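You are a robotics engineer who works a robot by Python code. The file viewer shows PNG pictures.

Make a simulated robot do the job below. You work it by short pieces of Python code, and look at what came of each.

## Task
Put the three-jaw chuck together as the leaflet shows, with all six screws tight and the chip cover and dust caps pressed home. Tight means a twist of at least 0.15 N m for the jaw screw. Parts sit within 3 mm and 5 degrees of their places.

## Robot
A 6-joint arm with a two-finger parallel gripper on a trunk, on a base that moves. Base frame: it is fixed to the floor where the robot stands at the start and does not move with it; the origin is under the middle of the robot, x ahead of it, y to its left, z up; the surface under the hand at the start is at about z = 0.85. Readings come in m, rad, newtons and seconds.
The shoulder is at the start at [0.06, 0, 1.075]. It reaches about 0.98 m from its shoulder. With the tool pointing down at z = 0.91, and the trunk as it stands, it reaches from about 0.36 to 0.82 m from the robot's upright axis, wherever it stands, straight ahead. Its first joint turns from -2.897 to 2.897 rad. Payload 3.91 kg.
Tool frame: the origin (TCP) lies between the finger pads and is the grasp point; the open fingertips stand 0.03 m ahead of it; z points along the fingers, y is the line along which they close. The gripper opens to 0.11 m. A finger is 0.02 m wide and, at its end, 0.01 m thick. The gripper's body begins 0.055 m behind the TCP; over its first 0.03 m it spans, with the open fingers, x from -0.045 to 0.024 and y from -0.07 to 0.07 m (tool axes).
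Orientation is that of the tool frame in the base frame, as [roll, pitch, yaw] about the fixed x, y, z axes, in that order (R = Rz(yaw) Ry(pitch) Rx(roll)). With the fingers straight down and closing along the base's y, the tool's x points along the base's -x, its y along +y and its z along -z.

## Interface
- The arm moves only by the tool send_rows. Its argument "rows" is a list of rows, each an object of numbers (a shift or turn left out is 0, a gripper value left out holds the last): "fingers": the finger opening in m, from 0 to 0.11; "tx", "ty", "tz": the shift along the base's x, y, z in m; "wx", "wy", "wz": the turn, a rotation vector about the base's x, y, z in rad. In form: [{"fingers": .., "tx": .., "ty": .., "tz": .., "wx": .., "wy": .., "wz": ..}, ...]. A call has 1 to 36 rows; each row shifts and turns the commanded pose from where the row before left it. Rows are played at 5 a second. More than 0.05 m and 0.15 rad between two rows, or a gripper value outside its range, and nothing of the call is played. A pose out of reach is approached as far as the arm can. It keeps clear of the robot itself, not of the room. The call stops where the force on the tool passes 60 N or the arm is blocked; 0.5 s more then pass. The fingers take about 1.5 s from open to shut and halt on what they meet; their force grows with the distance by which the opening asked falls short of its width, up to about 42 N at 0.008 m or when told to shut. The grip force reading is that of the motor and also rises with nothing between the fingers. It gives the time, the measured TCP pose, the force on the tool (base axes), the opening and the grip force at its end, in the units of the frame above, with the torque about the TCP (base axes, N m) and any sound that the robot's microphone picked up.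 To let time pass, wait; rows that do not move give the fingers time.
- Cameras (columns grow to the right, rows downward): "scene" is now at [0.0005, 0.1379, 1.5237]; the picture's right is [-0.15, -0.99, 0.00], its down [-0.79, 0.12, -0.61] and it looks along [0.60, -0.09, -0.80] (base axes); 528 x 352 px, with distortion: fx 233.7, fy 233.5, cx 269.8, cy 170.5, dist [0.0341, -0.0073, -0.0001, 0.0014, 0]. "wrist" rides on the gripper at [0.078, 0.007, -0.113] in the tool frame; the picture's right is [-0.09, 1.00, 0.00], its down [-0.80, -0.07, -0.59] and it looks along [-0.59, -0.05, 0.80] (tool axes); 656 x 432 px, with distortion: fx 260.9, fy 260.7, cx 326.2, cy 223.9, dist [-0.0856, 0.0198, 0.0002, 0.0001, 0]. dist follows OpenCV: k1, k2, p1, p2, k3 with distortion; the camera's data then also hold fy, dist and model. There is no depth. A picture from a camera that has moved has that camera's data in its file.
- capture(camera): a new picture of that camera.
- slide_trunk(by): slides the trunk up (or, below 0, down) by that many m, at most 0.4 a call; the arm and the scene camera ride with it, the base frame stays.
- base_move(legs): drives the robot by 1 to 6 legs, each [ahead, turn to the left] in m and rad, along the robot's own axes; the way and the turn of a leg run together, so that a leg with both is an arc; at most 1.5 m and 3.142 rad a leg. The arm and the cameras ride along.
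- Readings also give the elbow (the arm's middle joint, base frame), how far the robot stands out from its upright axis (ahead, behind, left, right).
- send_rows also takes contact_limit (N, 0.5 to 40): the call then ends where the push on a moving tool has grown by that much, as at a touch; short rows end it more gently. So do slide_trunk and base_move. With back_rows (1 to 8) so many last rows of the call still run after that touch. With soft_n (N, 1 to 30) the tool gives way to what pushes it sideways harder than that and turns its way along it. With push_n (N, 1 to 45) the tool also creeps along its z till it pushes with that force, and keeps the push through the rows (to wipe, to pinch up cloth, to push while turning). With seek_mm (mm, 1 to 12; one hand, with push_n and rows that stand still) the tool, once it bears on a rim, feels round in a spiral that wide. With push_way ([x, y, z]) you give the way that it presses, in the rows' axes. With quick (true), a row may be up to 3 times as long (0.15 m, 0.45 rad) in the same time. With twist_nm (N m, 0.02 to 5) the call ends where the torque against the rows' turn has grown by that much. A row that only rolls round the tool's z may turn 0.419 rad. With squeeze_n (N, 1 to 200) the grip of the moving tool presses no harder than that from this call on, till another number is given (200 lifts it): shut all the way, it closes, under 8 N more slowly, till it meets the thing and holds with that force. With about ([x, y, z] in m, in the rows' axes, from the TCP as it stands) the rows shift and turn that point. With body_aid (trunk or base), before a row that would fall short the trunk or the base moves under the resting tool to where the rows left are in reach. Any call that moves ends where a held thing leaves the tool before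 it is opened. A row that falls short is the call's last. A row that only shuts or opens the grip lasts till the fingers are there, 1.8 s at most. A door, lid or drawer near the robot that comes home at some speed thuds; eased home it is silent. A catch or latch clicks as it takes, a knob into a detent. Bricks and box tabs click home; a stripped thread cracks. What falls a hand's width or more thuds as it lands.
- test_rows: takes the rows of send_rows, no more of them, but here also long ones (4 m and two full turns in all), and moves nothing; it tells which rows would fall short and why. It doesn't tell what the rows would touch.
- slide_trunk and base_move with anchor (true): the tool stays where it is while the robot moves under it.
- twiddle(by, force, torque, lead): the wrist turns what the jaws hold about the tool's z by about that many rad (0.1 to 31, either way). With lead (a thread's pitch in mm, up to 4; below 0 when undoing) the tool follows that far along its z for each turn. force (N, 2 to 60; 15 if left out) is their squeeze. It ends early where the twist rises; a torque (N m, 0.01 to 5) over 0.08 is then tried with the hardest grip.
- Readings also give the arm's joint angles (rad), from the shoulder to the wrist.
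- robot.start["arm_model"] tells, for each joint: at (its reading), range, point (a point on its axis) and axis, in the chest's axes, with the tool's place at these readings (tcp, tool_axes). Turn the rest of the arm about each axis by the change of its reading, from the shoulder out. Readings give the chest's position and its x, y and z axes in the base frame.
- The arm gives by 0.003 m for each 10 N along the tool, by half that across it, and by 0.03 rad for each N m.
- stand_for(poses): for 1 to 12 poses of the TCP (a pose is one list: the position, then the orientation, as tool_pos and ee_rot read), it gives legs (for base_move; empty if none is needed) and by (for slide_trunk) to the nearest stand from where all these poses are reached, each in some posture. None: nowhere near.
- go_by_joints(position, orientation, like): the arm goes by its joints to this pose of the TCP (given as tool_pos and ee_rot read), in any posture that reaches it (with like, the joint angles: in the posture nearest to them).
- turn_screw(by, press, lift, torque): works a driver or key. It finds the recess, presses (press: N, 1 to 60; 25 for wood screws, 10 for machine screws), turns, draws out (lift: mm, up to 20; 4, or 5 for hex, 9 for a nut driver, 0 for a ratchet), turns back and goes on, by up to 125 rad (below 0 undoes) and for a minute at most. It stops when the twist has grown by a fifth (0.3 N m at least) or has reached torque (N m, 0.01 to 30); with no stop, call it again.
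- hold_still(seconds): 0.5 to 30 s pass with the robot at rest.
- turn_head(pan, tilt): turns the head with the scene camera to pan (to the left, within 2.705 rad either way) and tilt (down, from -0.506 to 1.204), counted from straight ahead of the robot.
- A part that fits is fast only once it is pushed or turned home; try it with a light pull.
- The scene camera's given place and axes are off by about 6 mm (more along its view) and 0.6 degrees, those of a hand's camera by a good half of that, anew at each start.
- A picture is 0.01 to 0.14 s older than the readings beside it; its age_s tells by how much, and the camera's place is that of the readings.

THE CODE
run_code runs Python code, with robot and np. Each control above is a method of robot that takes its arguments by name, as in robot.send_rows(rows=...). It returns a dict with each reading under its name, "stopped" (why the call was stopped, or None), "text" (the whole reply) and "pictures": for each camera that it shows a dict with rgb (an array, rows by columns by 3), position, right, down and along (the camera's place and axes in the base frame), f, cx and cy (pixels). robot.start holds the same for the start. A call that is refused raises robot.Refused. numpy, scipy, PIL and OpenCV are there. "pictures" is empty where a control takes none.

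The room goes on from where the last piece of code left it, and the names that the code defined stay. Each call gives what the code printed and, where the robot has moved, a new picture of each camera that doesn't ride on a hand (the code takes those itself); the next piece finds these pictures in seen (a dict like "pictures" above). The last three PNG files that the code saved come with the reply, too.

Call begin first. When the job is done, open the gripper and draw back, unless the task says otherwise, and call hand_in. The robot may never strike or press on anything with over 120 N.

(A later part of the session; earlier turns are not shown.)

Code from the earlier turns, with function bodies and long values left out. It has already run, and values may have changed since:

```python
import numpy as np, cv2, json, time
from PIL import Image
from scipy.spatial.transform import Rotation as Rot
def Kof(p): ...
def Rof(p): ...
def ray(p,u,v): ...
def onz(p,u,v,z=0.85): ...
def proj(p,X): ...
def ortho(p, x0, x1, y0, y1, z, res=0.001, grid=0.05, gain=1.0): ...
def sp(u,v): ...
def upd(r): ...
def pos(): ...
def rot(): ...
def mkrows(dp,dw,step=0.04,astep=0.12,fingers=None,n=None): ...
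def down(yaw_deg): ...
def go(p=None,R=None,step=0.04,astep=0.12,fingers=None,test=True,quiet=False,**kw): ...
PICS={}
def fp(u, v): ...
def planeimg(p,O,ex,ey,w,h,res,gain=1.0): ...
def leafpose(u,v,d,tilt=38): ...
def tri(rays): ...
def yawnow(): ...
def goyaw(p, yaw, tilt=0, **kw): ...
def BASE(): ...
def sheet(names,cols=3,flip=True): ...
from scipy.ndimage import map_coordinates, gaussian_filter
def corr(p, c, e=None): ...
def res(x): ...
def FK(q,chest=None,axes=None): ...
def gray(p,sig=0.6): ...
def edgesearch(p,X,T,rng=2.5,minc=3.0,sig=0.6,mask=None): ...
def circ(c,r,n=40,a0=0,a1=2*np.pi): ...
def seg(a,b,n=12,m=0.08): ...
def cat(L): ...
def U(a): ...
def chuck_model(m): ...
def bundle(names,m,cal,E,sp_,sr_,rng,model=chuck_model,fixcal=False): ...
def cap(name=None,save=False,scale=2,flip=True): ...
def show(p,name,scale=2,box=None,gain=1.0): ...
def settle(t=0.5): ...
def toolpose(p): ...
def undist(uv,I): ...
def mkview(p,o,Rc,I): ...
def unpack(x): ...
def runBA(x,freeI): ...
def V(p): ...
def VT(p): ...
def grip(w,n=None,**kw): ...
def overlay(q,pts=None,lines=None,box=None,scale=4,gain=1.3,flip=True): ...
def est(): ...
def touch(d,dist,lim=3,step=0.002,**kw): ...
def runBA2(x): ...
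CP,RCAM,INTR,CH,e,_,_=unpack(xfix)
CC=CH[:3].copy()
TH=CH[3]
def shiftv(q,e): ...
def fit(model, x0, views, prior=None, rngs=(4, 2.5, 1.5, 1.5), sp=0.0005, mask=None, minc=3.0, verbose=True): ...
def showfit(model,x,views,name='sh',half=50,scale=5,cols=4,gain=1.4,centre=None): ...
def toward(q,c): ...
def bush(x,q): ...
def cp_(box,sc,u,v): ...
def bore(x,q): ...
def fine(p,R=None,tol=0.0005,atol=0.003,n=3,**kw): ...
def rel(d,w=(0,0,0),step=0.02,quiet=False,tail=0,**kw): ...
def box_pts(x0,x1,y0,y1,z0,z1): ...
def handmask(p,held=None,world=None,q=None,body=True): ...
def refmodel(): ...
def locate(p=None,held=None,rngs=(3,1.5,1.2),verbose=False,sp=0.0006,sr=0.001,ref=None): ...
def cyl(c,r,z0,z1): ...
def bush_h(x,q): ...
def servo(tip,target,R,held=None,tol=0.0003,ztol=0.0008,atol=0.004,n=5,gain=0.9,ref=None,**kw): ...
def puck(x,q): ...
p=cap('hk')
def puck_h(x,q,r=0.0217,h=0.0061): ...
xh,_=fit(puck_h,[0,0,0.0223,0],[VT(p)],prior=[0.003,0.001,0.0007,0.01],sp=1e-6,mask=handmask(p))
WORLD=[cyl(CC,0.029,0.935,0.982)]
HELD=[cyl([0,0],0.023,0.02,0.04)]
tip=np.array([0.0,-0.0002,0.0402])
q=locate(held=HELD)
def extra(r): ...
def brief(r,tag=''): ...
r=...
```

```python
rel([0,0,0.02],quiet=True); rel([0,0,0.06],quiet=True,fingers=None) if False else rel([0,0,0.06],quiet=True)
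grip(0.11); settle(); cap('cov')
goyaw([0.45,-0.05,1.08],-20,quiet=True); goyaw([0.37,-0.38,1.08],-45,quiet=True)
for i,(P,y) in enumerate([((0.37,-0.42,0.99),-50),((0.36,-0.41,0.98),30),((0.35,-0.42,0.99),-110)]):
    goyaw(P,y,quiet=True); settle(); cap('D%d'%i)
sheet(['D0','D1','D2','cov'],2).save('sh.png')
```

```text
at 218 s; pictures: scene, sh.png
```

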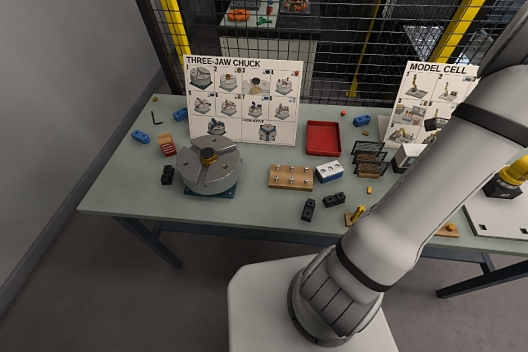

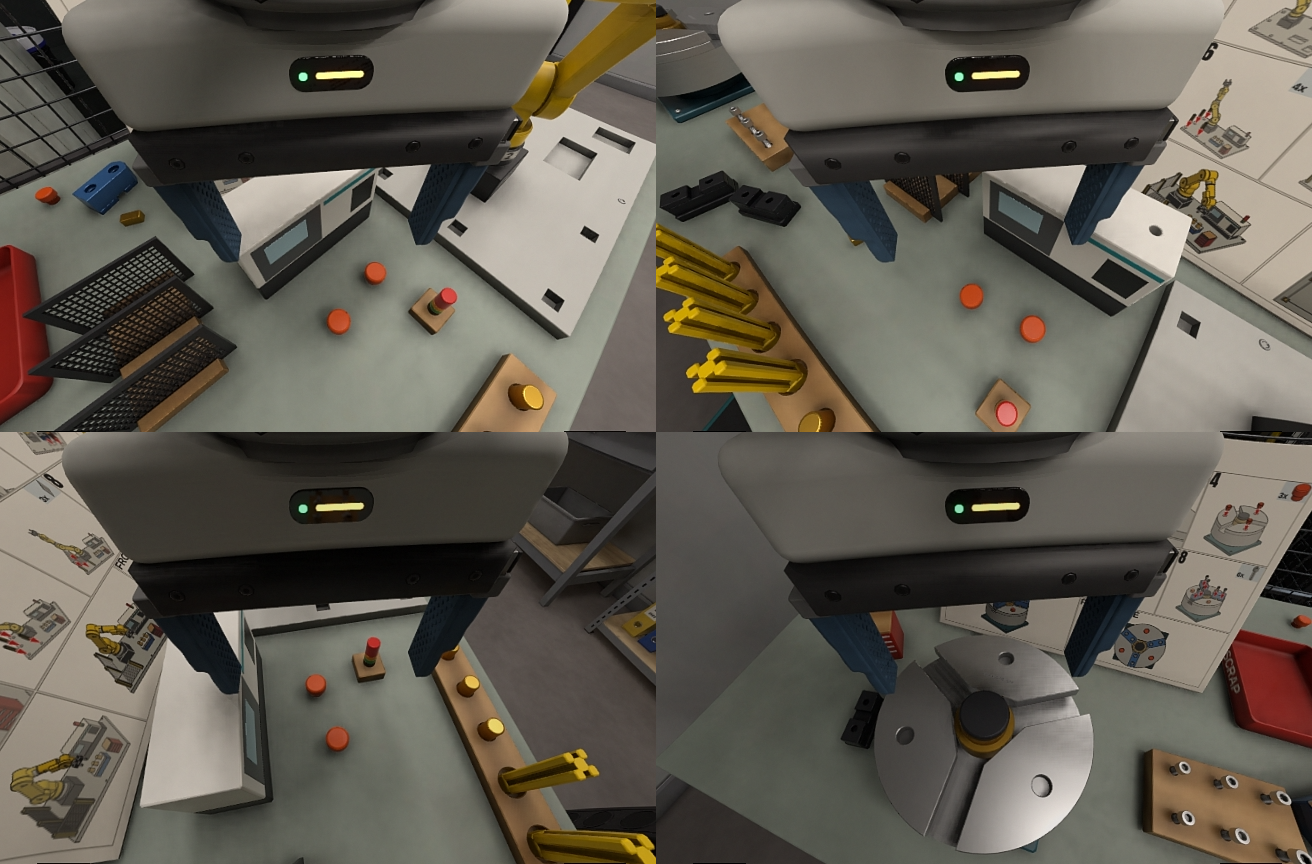

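```python
def F1(u,v): return 655-(u%656),431-(v%432)
vs=[V(PICS['D%d'%i]) for i in range(3)]
def T3(vs,*uv): 
    X,e=tri([ray(q,*F1(*a)) for q,a in zip(vs,uv) if a is not None]); return X,np.round(np.max(e)*1000,1)
c1,_=T3(vs,(338,320),(971,295),(337,738)); c2,_=T3(vs,(375,271),(1033,328),(316,684)); print(c1,c2)
print('tower',T3(vs,(448,295),(1007,414),(373,643)))
print('post',T3(vs,None,(703,375),(585,765)))
print('cab corner',T3(vs,(238,262),(983,198),(243,790)))
print('cab corner2',T3(vs,(375,170),(1174,281),None))
def capm(x,q): return puck(x,q)
out=[]
for c in (c1,c2):
    xk,vv=fit(puck,[c[0],c[1],c[2],0.0105,c[2]-0.008],vs); out.append(xk)
showfit(puck,xk,vv,'sh',half=25,scale=8)
ortho(vs[2],0.15,0.55,-0.65,-0.2,0.93,0.0005).save('a.png')
```

```text
[ 0.3479 -0.4011  0.868 ] [ 0.3433 -0.4595  0.8675]
tower (array([ 0.2813, -0.459 ,  0.9017]), np.float64(1.0))
post (array([ 0.2254, -0.2979,  0.9365]), np.float64(0.6))
cab corner (array([ 0.4251, -0.3829,  0.9167]), np.float64(7.4))
cab corner2 (array([ 0.3945, -0.5365,  0.9206]), np.float64(5.1))
fit [ 0.3477 -0.4012  0.8693  0.0102  0.8623] n [45, 46, 45] cost/pt 0.04
fit [ 0.3433 -0.4593  0.8692  0.0102  0.8616] n [41, 46, 39] cost/pt 0.06
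at 218 s; pictures: sh.png, a.png
```

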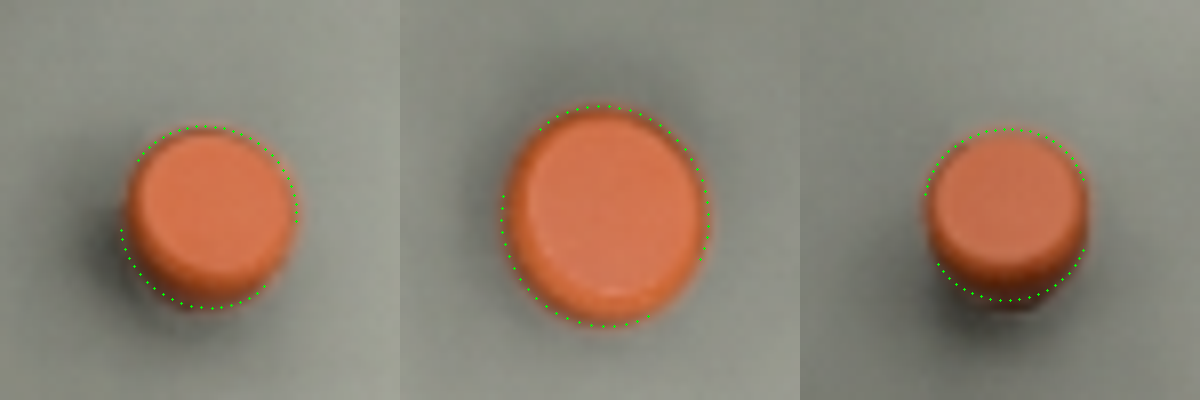

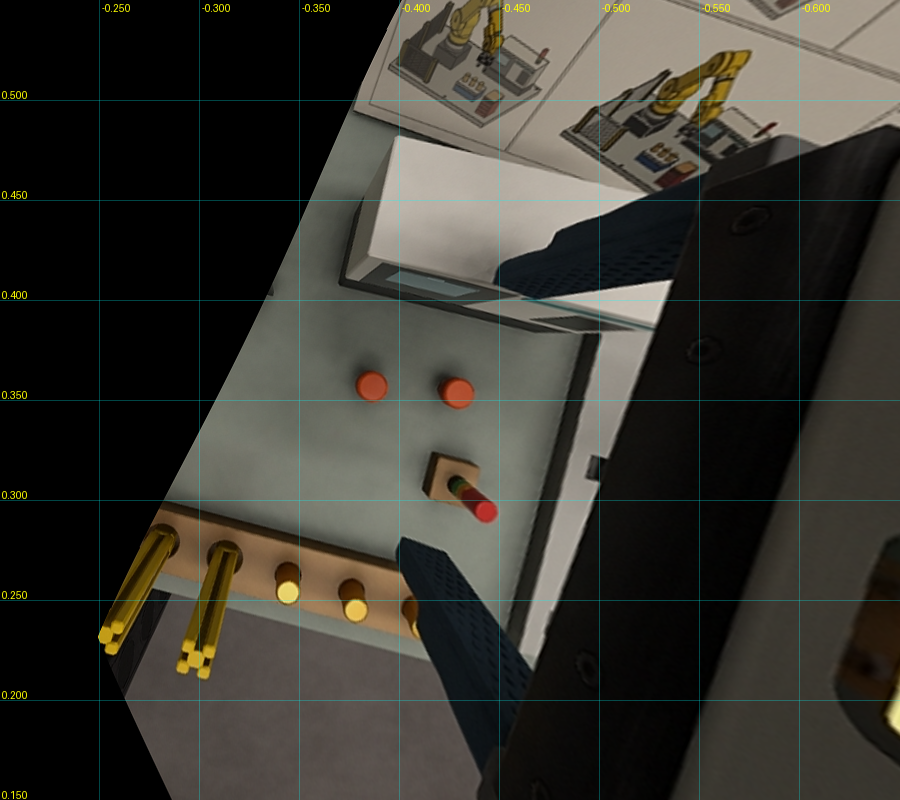

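```python
def pickcap(c,yaw,zt=0.892):
    goyaw([c[0],c[1],0.99],yaw,quiet=True,fingers=0.036)
    go([c[0],c[1],0.91],down(yaw),quiet=True)
    fine([c[0],c[1],zt],down(yaw),n=2,tol=0.0008,atol=0.006)
    r=grip(0.0,2); brief(r); z0=est()[0][2]
    rel([0,0,0.03],step=0.01,quiet=True); r=rel([0,0,0.14],step=0.04)
    return z0
def caphand(z0,name='a'):
    p=cap(); f=lambda x,q: puck_h(x,q,0.0102,0.0074)
    xh,_=fit(f,[0,0,z0-0.8693,0],[VT(p)],prior=[0.003,0.001,0.0003,0.01],sp=1e-6,mask=handmask(p)); showfit(f,xh,[VT(p)],name,half=35,scale=8)
    return np.array([xh[0],xh[1],z0-0.85])
z0=pickcap(out[0],-14); tip=caphand(z0); print(tip)
```

```text
fine err mm [0.637  2.9668 0.3659] mrad [-5.8784  6.6192 -2.0216] it 2
 t=224.4 p [ 0.3476 -0.4003  0.8921] rpy [-3.135 -0.005  2.895] F [-0.3, 0.0, 0.0] T [0.0, -0.01, -0.03] w 0.019 g 42.2 ['mean force: [0.01, -0.19, 0.26]']
 t=226.7 p [ 0.3497 -0.4003  1.0647] rpy [-3.135 -0.005  2.895] F [-0.1, -0.8, -0.2] T [0.04, 0.01, 0.0] w 0.019 g 41.5 []
fit [ 0.0009 -0.0001  0.0233 -0.0007] n [26] cost/pt 0.17
[ 0.0009 -0.0001  0.0426]
at 227 s; pictures: scene, a.png
```

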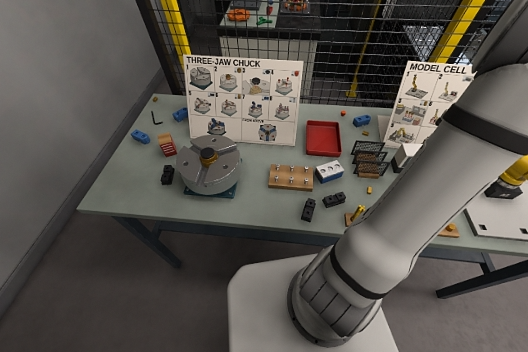

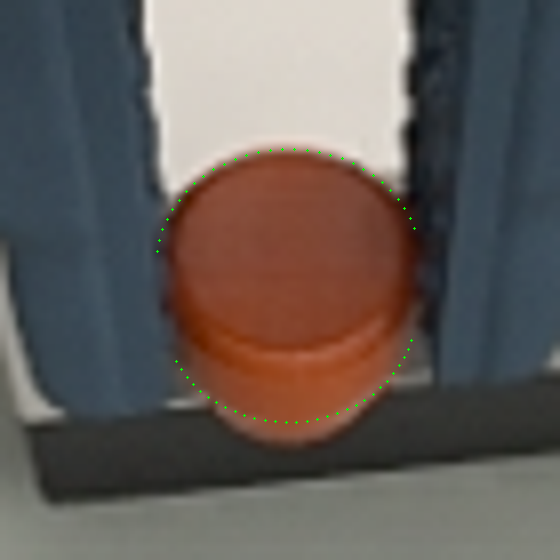

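```python
HOLE=[CC+CH[6]*U(TH+k*2*np.pi/3) for k in range(3)]
goyaw([0.45,-0.05,1.08],-14,quiet=True); goyaw([HOLE[0][0],HOLE[0][1],1.06],-14,quiet=True); go([HOLE[0][0],HOLE[0][1],1.015],down(-14),quiet=True)
HELD=[cyl([0,0],0.012,0.02,0.045)]
q=locate(held=HELD); t0_=q['t']; R0_=q['Rt']; acc=np.zeros(3)
for d in [(0,0,0),(0,0,0),(.0005,0,0),(.0005,0,0),(.0005,0,0),(.0005,0,0),(0,0,0),(-.0005,0,0),(-.0005,0,0),(-.0005,0,0),(-.0005,0,0),(0,.0005,0),(0,.0005,0),(0,.0005,0),(0,.0005,0),(0,-.0005,0),(0,-.0005,0),(0,-.0005,0),(0,-.0005,0),(0,0,-.002),(0,0,-.002),(0,0,.002),(0,0,.002)]:
    r=rel(d,quiet=True,tail=1); acc+=d; q=locate(held=HELD)
    print('cmd',acc*1000,'vis',np.round((q['t']-t0_)*1000,2),'tip',np.round((q['t']+q['Rt']@tip-t0_-R0_@tip)*1000,2),'read',np.round((pos()-t0_)*1000,1),r['joint angles'],r['t'])
```

```text
cmd [0. 0. 0.] vis [-0.51 -0.08  0.35] tip [-0.49 -0.09  0.35] read [0.8 0.4 0.1] [-0.429, 0.534, 0.0, 1.644, 0.002, 0.962, 0.668] 233.0
cmd [0. 0. 0.] vis [-0.38 -0.03  0.43] tip [-0.35 -0.04  0.43] read [0.8 0.4 0.2] [-0.429, 0.534, 0.0, 1.644, 0.002, 0.962, 0.668] 233.5
cmd [0.5 0.  0. ] vis [ 0.38 -0.94  0.26] tip [ 0.38 -0.92  0.26] read [ 1.4 -1.4 -0.3] [-0.428, 0.536, 0.0, 1.642, 0.002, 0.962, 0.665] 234.1
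cmd [1. 0. 0.] vis [ 1.05 -1.09  0.77] tip [ 1.04 -1.09  0.77] read [2.4 1.5 1.7] [-0.428, 0.536, 0.0, 1.641, 0.002, 0.963, 0.665] 234.5
cmd [1.5 0.  0. ] vis [ 0.95 -1.13  0.89] tip [ 0.95 -1.13  0.89] read [2.3 1.5 1.7] [-0.428, 0.534, 0.0, 1.641, 0.002, 0.963, 0.665] 235.0
cmd [2. 0. 0.] vis [ 1.91 -2.12  0.67] tip [ 1.9  -2.13  0.67] read [ 1.4 -1.6  0.5] [-0.424, 0.536, 0.0, 1.639, 0.002, 0.963, 0.663] 235.5
cmd [2. 0. 0.] vis [ 1.84 -2.13  0.71] tip [ 1.86 -2.14  0.71] read [ 1.3 -1.5  0.5] [-0.424, 0.536, 0.0, 1.639, 0.002, 0.963, 0.663] 236.0
cmd [1.5 0.  0. ] vis [ 1.51 -2.21  0.55] tip [ 1.56 -2.18  0.55] read [ 0.8 -1.1  0.8] [-0.426, 0.536, 0.0, 1.642, 0.002, 0.962, 0.663] 236.5
cmd [1. 0. 0.] vis [ 0.91 -1.99  0.46] tip [ 0.97 -1.96  0.46] read [ 0.8 -1.   0.9] [-0.426, 0.536, 0.0, 1.642, 0.002, 0.962, 0.663] 237.0
cmd [0.5 0.  0. ] vis [ 0.93 -2.    0.45] tip [ 1.   -1.97  0.45] read [ 0.8 -1.   0.9] [-0.426, 0.536, 0.0, 1.642, 0.002, 0.962, 0.663] 237.5
cmd [0. 0. 0.] vis [ 0.13 -1.88 -0.02] tip [ 0.16 -1.88 -0.02] read [ 0.2 -0.6 -0.2] [-0.428, 0.534, 0.0, 1.644, 0.002, 0.96, 0.665] 238.0
cmd [0.  0.5 0. ] vis [ 0.18 -1.79  0.09] tip [ 0.21 -1.79  0.09] read [ 0.3 -0.6 -0.2] [-0.428, 0.534, 0.0, 1.644, 0.002, 0.96, 0.665] 238.5
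cmd [0. 1. 0.] vis [ 0.49 -1.    0.05] tip [ 0.53 -1.01  0.05] read [1.7 1.5 0.6] [-0.428, 0.536, 0.0, 1.642, 0.002, 0.962, 0.667] 239.1
cmd [0.  1.5 0. ] vis [ 0.53 -0.66 -0.18] tip [ 0.57 -0.67 -0.18] read [1.6 1.4 0.6] [-0.428, 0.536, 0.0, 1.642, 0.002, 0.962, 0.667] 239.5
cmd [0. 2. 0.] vis [0.96 0.33 0.6 ] tip [0.96 0.34 0.6 ] read [2.4 1.5 1. ] [-0.429, 0.538, 0.0, 1.639, 0.002, 0.963, 0.668] 240.0
cmd [0.  1.5 0. ] vis [0.87 0.33 0.45] tip [0.86 0.33 0.45] read [2.3 1.5 0.9] [-0.429, 0.538, 0.0, 1.639, 0.002, 0.963, 0.668] 240.5
cmd [0. 1. 0.] vis [-0.24 -0.48  0.07] tip [-0.24 -0.5   0.07] read [-0.3 -0.6  0.5] [-0.429, 0.534, 0.0, 1.644, 0.002, 0.962, 0.667] 241.0
cmd [0.  0.5 0. ] vis [-0.04 -1.15  0.7 ] tip [-0.   -1.13  0.7 ] read [ 1.2 -0.4  0.2] [-0.428, 0.532, 0.0, 1.644, 0.002, 0.962, 0.665] 241.6
cmd [0. 0. 0.] vis [-0.03 -2.37  0.28] tip [-0.   -2.4   0.28] read [ 2.1 -2.3  0.5] [-0.426, 0.532, 0.0, 1.646, 0.002, 0.96, 0.663] 242.4
cmd [ 0.  0. -2.] vis [ 0.3  -1.68 -1.09] tip [ 0.31 -1.67 -1.09] read [-0.1 -1.  -1.9] [-0.428, 0.536, 0.0, 1.644, 0.002, 0.958, 0.665] 242.9
cmd [ 0.  0. -4.] vis [ 0.23 -2.64 -2.76] tip [ 0.18 -2.65 -2.76] read [ 1.4 -2.2 -3. ] [-0.426, 0.538, 0.0, 1.649, 0.002, 0.953, 0.663] 243.4
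cmd [ 0.  0. -2.] vis [ 0.53 -1.85 -1.74] tip [ 0.56 -1.81 -1.74] read [ 0.9 -1.5 -2.3] [-0.428, 0.538, 0.0, 1.644, 0.002, 0.958, 0.665] 244.0
cmd [0. 0. 0.] vis [ 0.18 -2.6  -0.13] tip [ 0.18 -2.59 -0.13] read [ 0.3 -2.3 -0.3] [-0.426, 0.532, 0.0, 1.648, 0.002, 0.96, 0.665] 244.5
at 244 s; pictures: scene
```

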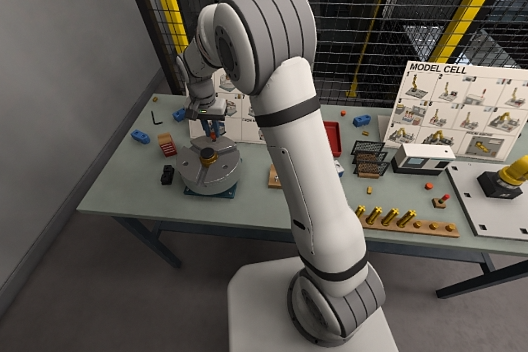

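```python
def where(tip,ref_,held=None):
    q=locate(held=held); d=(q['t']+q['Rt']@tip-ref_)*1000; print('tip rel mm',np.round(d,2)); return q,d
q=servo(tip,HOLE[0]+[0,0,0.002],down(-14),HELD,tol=0.0004,n=8,atol=0.007,gain=0.8)
r=touch([0,0,-1],0.018,8,0.0007); brief(r)
q,d=where(tip,HOLE[0],HELD)
overlay(q,box=(250,190,410,310),scale=6).save('b.png')
```

```text
servo off mm [ 0.06 -0.22 -0.5 ] mrad [ 1.8 -2.2  5.5] it 3 F [-0.3, 0.2, -0.9]
 t=250.7 p [0.5735 0.2348 0.995 ] rpy [-3.138 -0.002  2.904] F [-3.4, 0.9, 1.0] T [-0.12, 0.15, 0.03] w 0.0188 g 41.8 ['heard: snap', "stopped in row 20: the force on the tool changed by as much as was asked; the commanded pose now lies on the row's line, as far along as the tool got"]
tip rel mm [-1.16  0.1  -8.17]
at 251 s; pictures: scene, b.png
```

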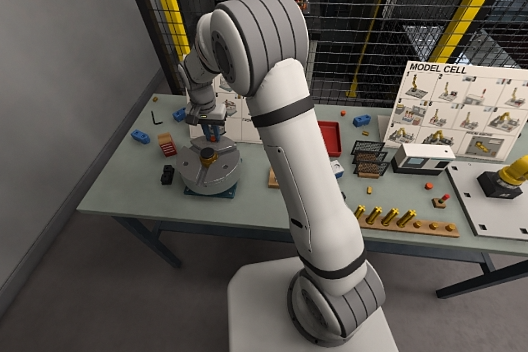

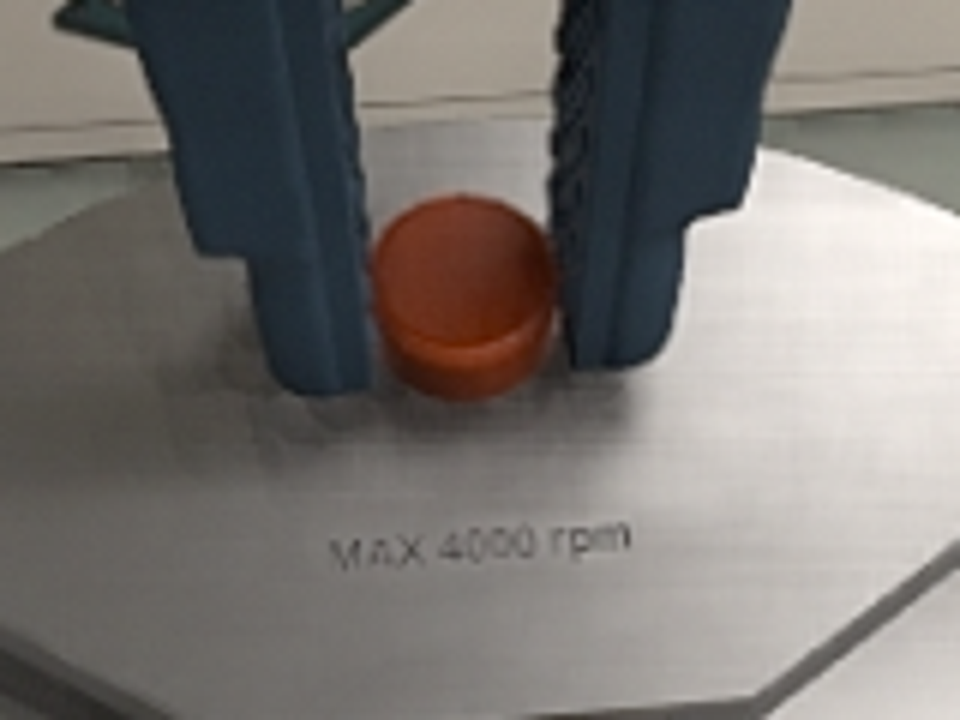

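```python
def press(c,ztop,yaw,F=25):
    r=grip(0.034); 
    if 'heard' in r['text']: brief(r)
    rel([0,0,0.016],quiet=True); grip(0.0)
    servo([0,0,0.03],[c[0],c[1],ztop+0.004],down(yaw),tol=0.0012,ztol=0.002,n=2,atol=0.01)
    r=touch([0,0,-1],0.008,3,0.0007); brief(r); where([0,0,0.03],c)
    r=rel([0,0,-F/2000],step=0.002,tail=2); where([0,0,0.03],c)
    r=rel([0,0,F/2000+0.003],step=0.005,quiet=True); r=rel([0,0,0.07],quiet=True)
press(HOLE[0],0.972,-14)
WORLD.append(cyl(HOLE[0],0.0115,0.96,0.973))
goyaw([0.45,-0.05,1.08],-14,quiet=True); goyaw([0.36,-0.40,1.06],-14,quiet=True)
z0=pickcap(out[1],-14); tip=caphand(z0); print(tip)
```

```text
servo off mm [-0.41  0.08  0.12] mrad [-2.1  2.9 -2.2] it 1 F [-1.0, 0.2, 0.3]
 t=256.9 p [0.5698 0.2355 1.0015] rpy [-3.138 -0.002  2.896] F [-0.5, 0.2, 0.7] T [-0.01, 0.0, 0.0] w 0.0 g 32.8 ["stopped in row 9: the force on the tool changed by as much as was asked; the commanded pose now lies on the row's line, as far along as the tool got"]
tip rel mm [-1.53  0.58 11.38]
 t=258.8 p [0.5697 0.2355 1.0014] rpy [3.138 0.005 2.897] F [-1.6, -0.5, 26.2] T [-0.07, 0.09, -0.02] w 0.0 g 31.9 ['mean force: [-1.06, -0.7, 25.47]']
tip rel mm [-1.48  0.6  11.3 ]
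fine err mm [ 0.0105  0.0045 -0.9105] mrad [ 4.2166 -2.8361 -1.3591] it 2
 t=270.5 p [ 0.3435 -0.4577  0.8911] rpy [-3.135  0.004  2.896] F [0.8, 0.1, 0.2] T [-0.02, 0.06, -0.03] w 0.0193 g 42.1 ['mean force: [0.03, -0.1, 0.26]']
 t=272.8 p [ 0.3437 -0.4577  1.0617] rpy [-3.135  0.002  2.896] F [0.7, 0.0, 0.4] T [0.0, 0.0, 0.01] w 0.0193 g 42.3 []
fit [ 0.002  -0.0001  0.0217 -0.0012] n [35] cost/pt 0.17
[ 0.002  -0.0001  0.0411]
at 273 s; pictures: scene, a.png
```

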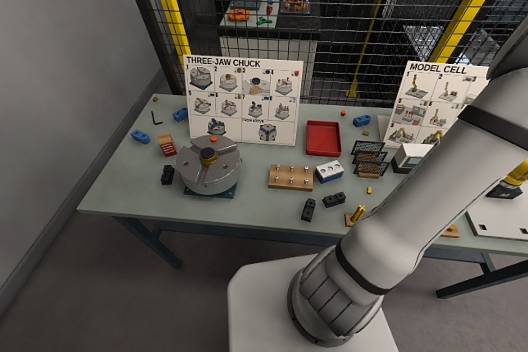

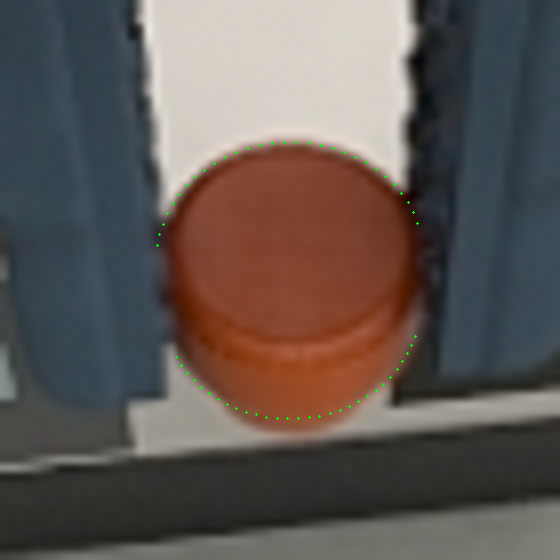

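```python
def putcap(k,tip,yaw):
    goyaw([HOLE[k][0],HOLE[k][1],1.06],yaw,quiet=True); go([HOLE[k][0],HOLE[k][1],1.01],down(yaw),quiet=True)
    q=servo(tip,HOLE[k]+[0,0,0.002],down(yaw),HELD,tol=0.0004,n=8,atol=0.007,gain=0.8)
    r=touch([0,0,-1],0.018,8,0.0007); brief(r)
    q,d=where(tip,HOLE[k],HELD)
    overlay(q,box=(250,190,410,310),scale=6).save('b.png'); return d
goyaw([0.45,-0.05,1.08],-14,quiet=True)
tip=np.array([0.0004,0,0.0415]); d=putcap(1,tip,105)
```

```text
servo off mm [-0.09 -0.09 -0.64] mrad [-1.1  5.   4.3] it 2 F [0.5, -0.1, -0.5]
 t=285.3 p [0.4837 0.3237 0.9944] rpy [ 3.138  0.002 -1.306] F [-1.6, -0.7, 1.1] T [0.03, -0.07, -0.03] w 0.0193 g 42.0 ['heard: snap', "stopped in row 19: the force on the tool changed by as much as was asked; the commanded pose now lies on the row's line, as far along as the tool got"]
tip rel mm [-0.45  0.49 -7.67]
at 285 s; pictures: scene, b.png
```

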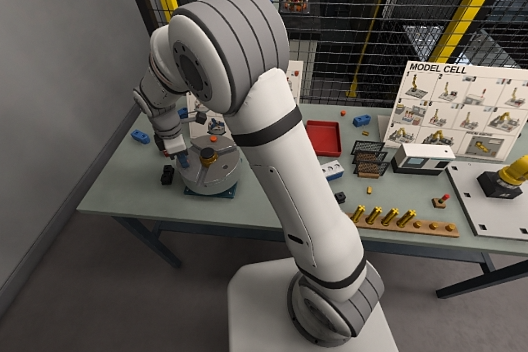

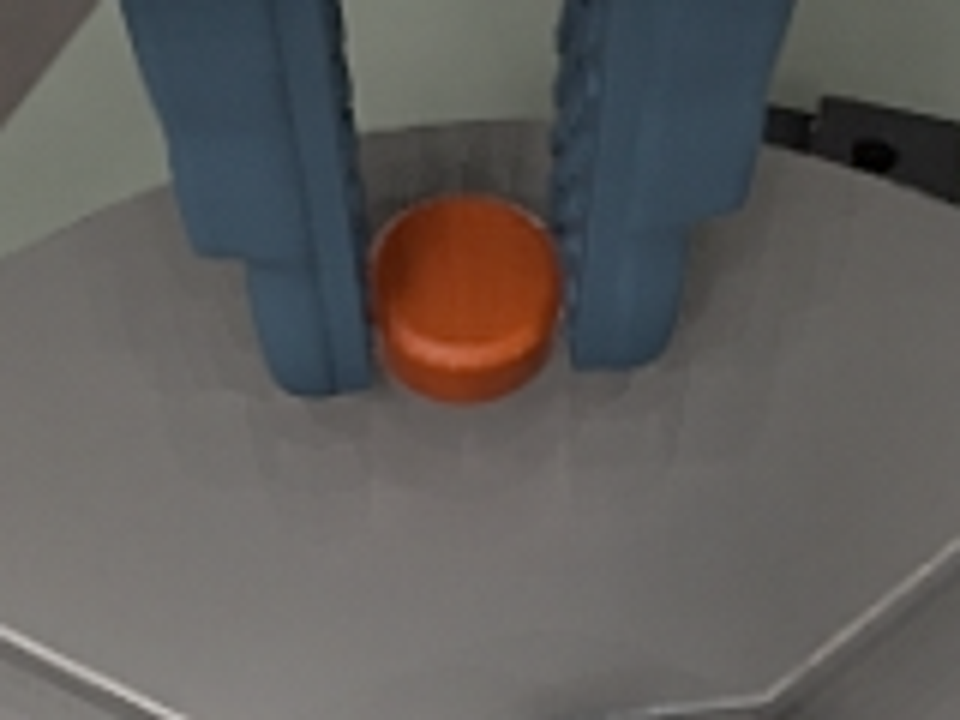

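```python
press(HOLE[1],0.972,105)
WORLD.append(cyl(HOLE[1],0.0115,0.96,0.973))
goyaw([0.5,0.05,1.1],-14,quiet=True); grip(0.11)
goyaw([0.62,-0.22,1.08],-22,quiet=True)
for i,(P,y,tl) in enumerate([((0.72,-0.28,1.0),-22,0),((0.70,-0.27,1.0),-80,0),((0.68,-0.25,0.98),-50,15)]):
    goyaw(P,y,tl,quiet=True); settle(); cap('E%d'%i)
sheet(['E0','E1','E2'],2).save('sh.png')
```

```text
servo off mm [-0.69  0.42  0.61] mrad [-0.4  3.   2.9] it 1 F [-0.6, 0.4, 0.2]
 t=291.6 p [0.4849 0.3238 0.9998] rpy [ 3.138  0.002 -1.306] F [0.3, -0.3, 1.9] T [-0.02, -0.03, -0.04] w 0.0001 g 29.5 ["stopped in row 11: the force on the tool changed by as much as was asked; the commanded pose now lies on the row's line, as far along as the tool got"]
tip rel mm [-0.06  0.77 11.1 ]
 t=293.5 p [0.4848 0.3237 0.9997] rpy [-3.136  0.004 -1.305] F [-1.3, -1.1, 29.7] T [-0.08, 0.08, 0.02] w 0.0001 g 30.2 ['mean force: [-1.64, -1.28, 28.85]']
tip rel mm [-0.11  0.71 10.99]
at 310 s; pictures: scene, sh.png
```

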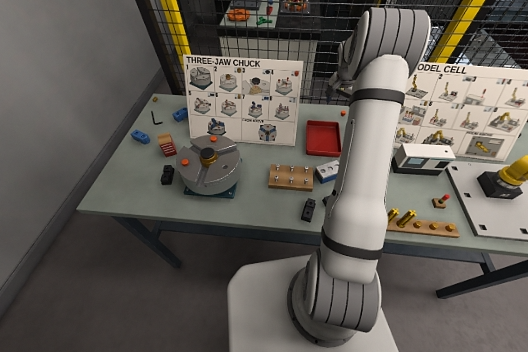

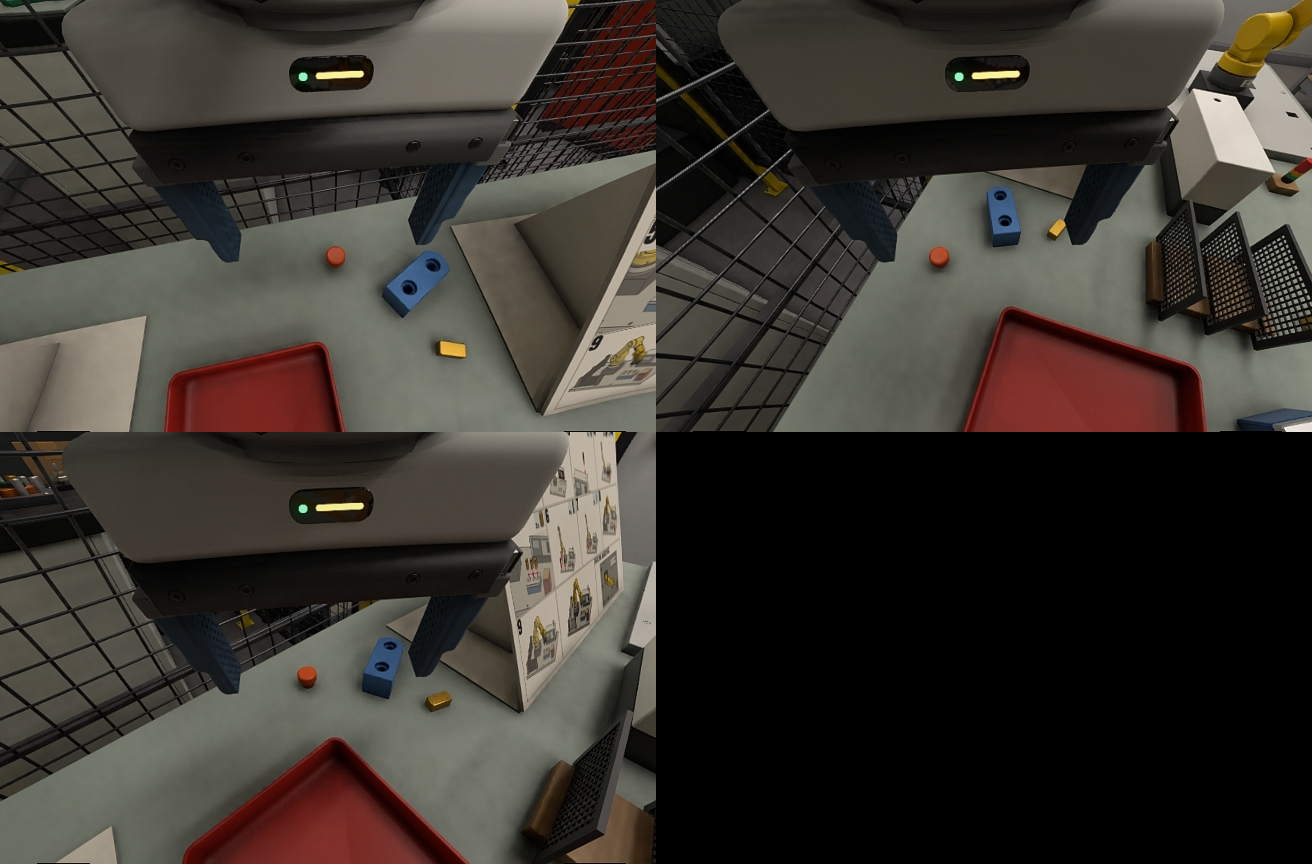

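```python
PSI=TH
def toT(X): X=np.array(X,float); return np.array([X@U(PSI),X@U(PSI+np.pi/2),X[2]])
def frT(a,b,z): return a*U(PSI)+b*U(PSI+np.pi/2)+[0,0,z]
vs=[V(PICS['E%d'%i]) for i in range(3)]
c3,e=T3(vs,(335,255),(939,255),(307,675)); print(c3,e,toT(c3))
xk3,vv=fit(puck,[c3[0],c3[1],0.8693,0.0102,0.862],vs,prior=[.01,.01,.001,.0003,.001])
print('back edge',toT(onz(vs[0],*F1(5,274))),toT(onz(vs[0],*F1(650,152))))
print('leaflet2 bl',T3(vs,(543,414),None,(522,711)),toT(T3(vs,(543,414),None,(522,711))[0]))
print('leaflet2 foot',toT(T3(vs,(451,226),None,(387,624))[0]))
v7=V(PICS['R7']); print('leaflet2 top-left', [toT(onz(v7,*F1(1231,1042),z)) for z in (1.1,1.115,1.13)])
# fence: find the plane X'=const where two views agree best
for a in np.arange(0.87,1.0,0.01):
    ims=[np.array(planeimg(q,frT(a,0.1,0.86),-U(PSI+np.pi/2),np.array([0,0,1.]),0.3,0.16,0.001).convert('L'),float) for q in (V(PICS['E0']),V(PICS['R7']))]
    A_,B_=[i_-gaussian_filter(i_,3) for i_ in ims]; k=(ims[0]>0)&(ims[1]>0); k[:70]=False
    print(round(a,3),round(np.corrcoef(A_[k],B_[k])[0,1],2),end='; ')
print()
def canreach(p,R):
    t=robot.test_rows(rows=mkrows(np.array(p)-pos(),(R*rot().inv()).as_rotvec(),n=6)); return t['text']
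print(canreach([xk3[0],xk3[1],0.891],down(-20)))
```

```text
[ 0.7513 -0.3078  0.8634] 1.2 [ 0.8048 -0.1071  0.8634]
fit [ 0.7516 -0.3078  0.8663  0.01    0.8652] n [43, 42, 43] cost/pt 0.20
back edge [0.8702 0.2735 0.85  ] [ 0.8686 -0.6717  0.85  ]
leaflet2 bl (array([ 0.543 , -0.3933,  0.8525]), np.float64(0.0)) [ 0.625  -0.2427  0.8525]
leaflet2 foot [ 0.8126 -0.253   0.8564]
leaflet2 top-left [array([ 0.7867, -0.2714,  1.1   ]), array([ 0.7743, -0.2497,  1.115 ]), array([ 0.7618, -0.228 ,  1.13  ])]
0.87 -0.01; 0.88 0.02; 0.89 0.02; 0.9 0.05; 0.91 -0.05; 0.92 -0.02; 0.93 -0.01; 0.94 0.0; 0.95 -0.01; 0.96 -0.01; 0.97 -0.02; 0.98 0.01; 0.99 0.01; 
every row is in reach
at 310 s; pictures: scene
```

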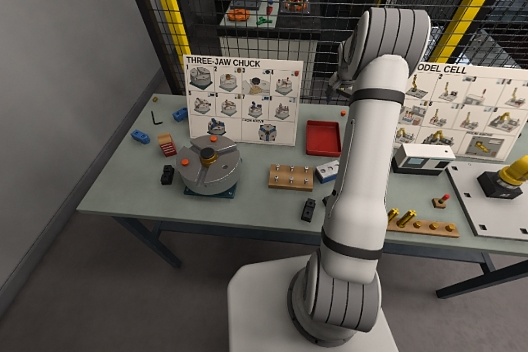

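```python
goyaw([0.745,-0.305,0.98],-18,quiet=True,fingers=0.04); go([0.75,-0.307,0.93],down(-18),quiet=True); p=cap('E3')
vs=[V(PICS['E%d'%i]) for i in (0,1,3)]
c=onz(vs[0],*F1(335,255),0.869)
xk3,vv=fit(puck,[c[0],c[1],0.8693,0.0102,0.862],vs,prior=[.01,.01,.0001,.0001,.0003],sp=0.001); showfit(puck,xk3,vv,'sh',half=25,scale=8)
print(vv[2]['position']-vs[2]['position'])
```

```text
fit [ 0.7503 -0.3064  0.8693  0.0102  0.8619] n [43, 45, 41] cost/pt 0.10
[0.0005 0.0007 0.0001]
at 312 s; pictures: scene, sh.png
```

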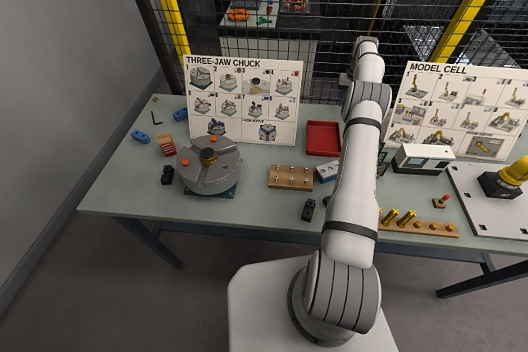

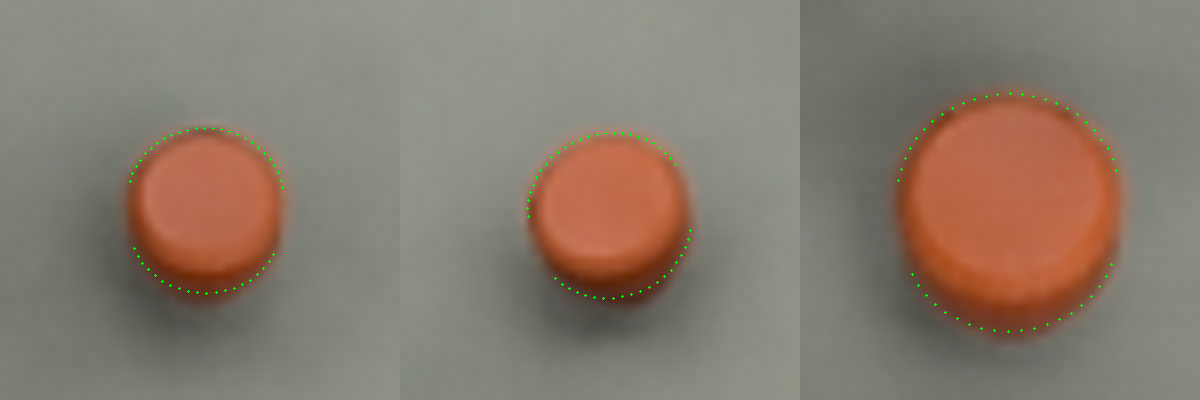

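```python
go([xk3[0],xk3[1],0.905],down(-18),quiet=True,fingers=0.036)
t,Rm=fine([xk3[0],xk3[1],0.892],down(-18),n=2,tol=0.0008,atol=0.007)
r=grip(0.0,2); brief(r); t,Rm=est(); z0=t[2]; print('table-based',Rm.T@(np.array([xk3[0],xk3[1],0.85])-t))
rel([0,0,0.03],step=0.01,quiet=True); go([0.72,-0.28,1.0],quiet=True); go([0.6,-0.2,1.08],quiet=True)
tip=caphand(z0); print(tip)
goyaw([0.5,0.05,1.08],-40,quiet=True); p=cap(); overlay(V(p),box=(250,190,410,310),scale=6).save('b.png')
```

```text
fine err mm [-1.4779  0.3739 -0.6205] mrad [-4.0814  1.9099 -6.3155] it 2
 t=316.0 p [ 0.7492 -0.3059  0.8915] rpy [-3.136  0.     2.821] F [-0.3, 0.1, -0.5] T [0.01, 0.01, -0.02] w 0.0187 g 41.9 ['mean force: [0.01, 0.02, 0.04]']
table-based [-0.001   0.0006  0.0412]
fit [ 0.0003  0.0002  0.0219 -0.0005] n [24] cost/pt 0.26
[0.0004 0.0002 0.0412]
at 322 s; pictures: scene, a.png, b.png
```

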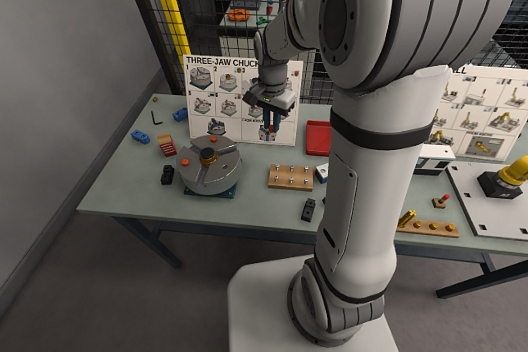

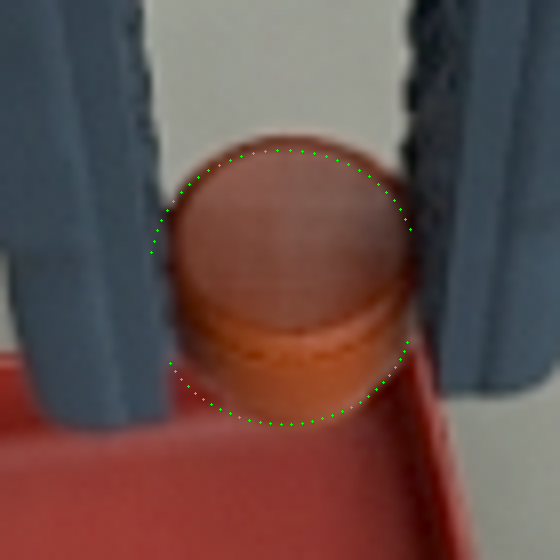

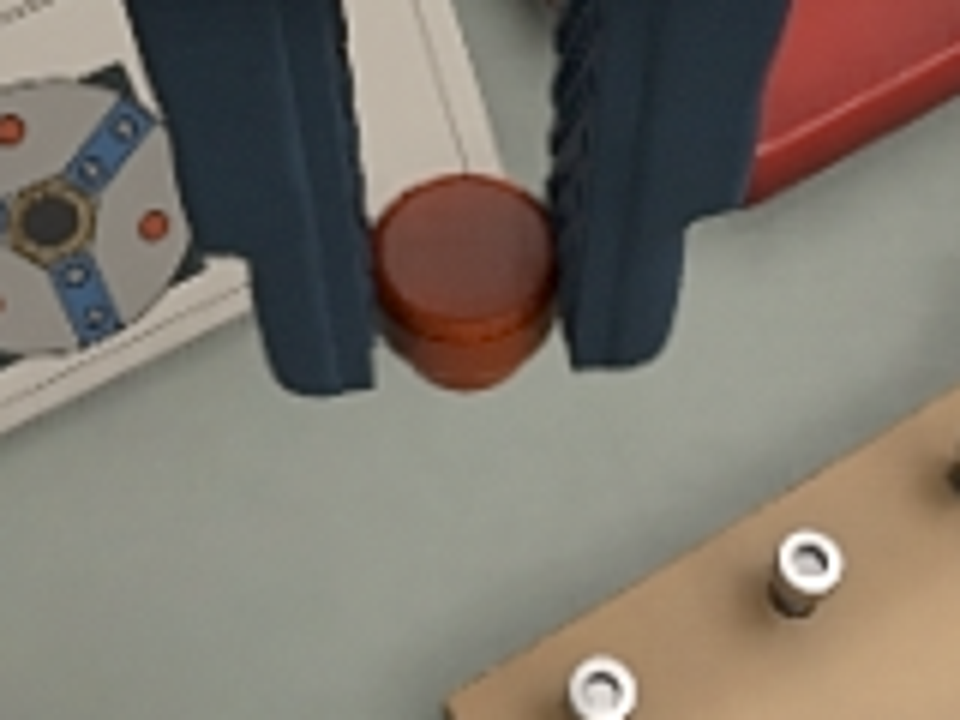

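```python
tip=np.array([-0.0017,0,0.0412]); d=putcap(2,tip,-120)
```

```text
servo off mm [-0.13  0.29  0.12] mrad [-0.2 -3.6 -3.7] it 2 F [-1.1, -0.1, -0.2]
 t=331.1 p [0.4535 0.2038 0.9924] rpy [3.141 0.001 1.044] F [-2.7, -2.3, -0.2] T [-0.06, 0.1, -0.04] w 0.0189 g 42.1 ['heard: snap', "stopped in row 22: the force on the tool changed by as much as was asked; the commanded pose now lies on the row's line, as far along as the tool got"]
tip rel mm [-0.28 -0.44 -8.62]
at 331 s; pictures: scene, b.png
```

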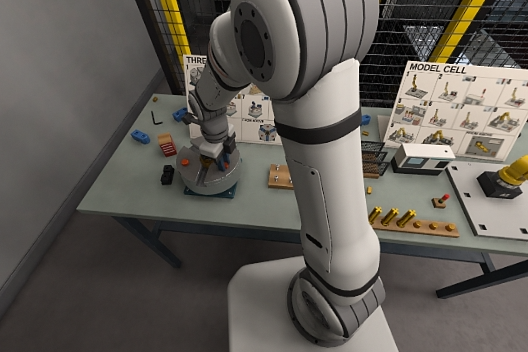

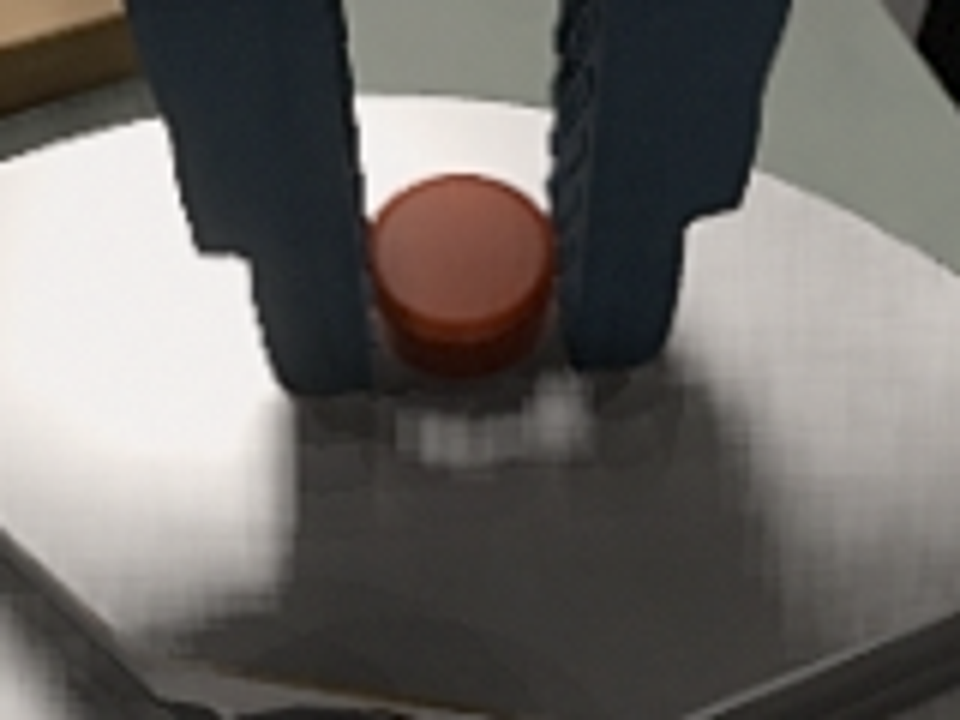

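```python
press(HOLE[2],0.972,-120)
WORLD.append(cyl(HOLE[2],0.0115,0.96,0.973))
grip(0.11)
goyaw([0.52,0.40,1.08],-10,quiet=True)
for i,(P,y,tl) in enumerate([((0.55,0.45,0.99),-14,0),((0.53,0.46,0.98),-104,0),((0.50,0.46,0.96),-50,25),((0.53,0.47,0.99),150,0)]):
    if i==3: go(pos()+[0,0,0.05],down(-50),quiet=True)
    goyaw(P,y,tl,quiet=True); settle(); cap('J%d'%i)
def crops(names,c,half=60,scale=5,cols=2,gain=2.0,name='sh'):
    rows=(len(names)+cols-1)//cols; W=2*half*scale; S=Image.new('RGB',(W*cols,W*rows)); B=[]
    for j,n_ in enumerate(names):
        q=V(PICS[n_]); uv=proj(q,c)[0]; u,v=int(655-uv[0]),int(431-uv[1]); B.append((u-half,v-half))
        S.paste(overlay(q,box=(u-half,v-half,u+half,v+half),scale=scale,gain=gain),((j%cols)*W,(j//cols)*W))
    S.save(name+'.png'); CR.update(names=names,B=B,W=W,scale=scale); return B
CR={}
def crray(j,u,v): return ray(V(PICS[CR['names'][j]]),*cp_(CR['B'][j],CR['scale'],u%CR['W'],v%CR['W']))
def crtri(*uv):
    X,e=tri([crray(j,*a) for j,a in enumerate(uv) if a is not None]); print(X,np.round(np.array(e)*1000,1)); return X
crops(['J0','J1','J2','J3'],[0.53,0.41,0.865],scale=6)
```

```text
servo off mm [-0.19  0.23  0.61] mrad [-1.   0.  -3.8] it 1 F [0.7, -0.1, -0.2]
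 t=337.6 p [0.4534 0.2021 1.0016] rpy [3.141 0.001 1.044] F [0.6, 0.4, 0.8] T [-0.01, 0.01, 0.02] w 0.0 g 32.3 ["stopped in row 12: the force on the tool changed by as much as was asked; the commanded pose now lies on the row's line, as far along as the tool got"]
tip rel mm [ 0.62  0.01 11.05]
 t=339.4 p [0.4533 0.2018 1.0015] rpy [ 3.138 -0.006  1.044] F [-1.1, 1.0, 30.0] T [-0.01, 0.09, 0.01] w 0.0 g 32.9 ['mean force: [-1.14, 1.2, 29.59]']
tip rel mm [ 0.53 -0.08 10.92]
at 363 s; pictures: scene, sh.png
```

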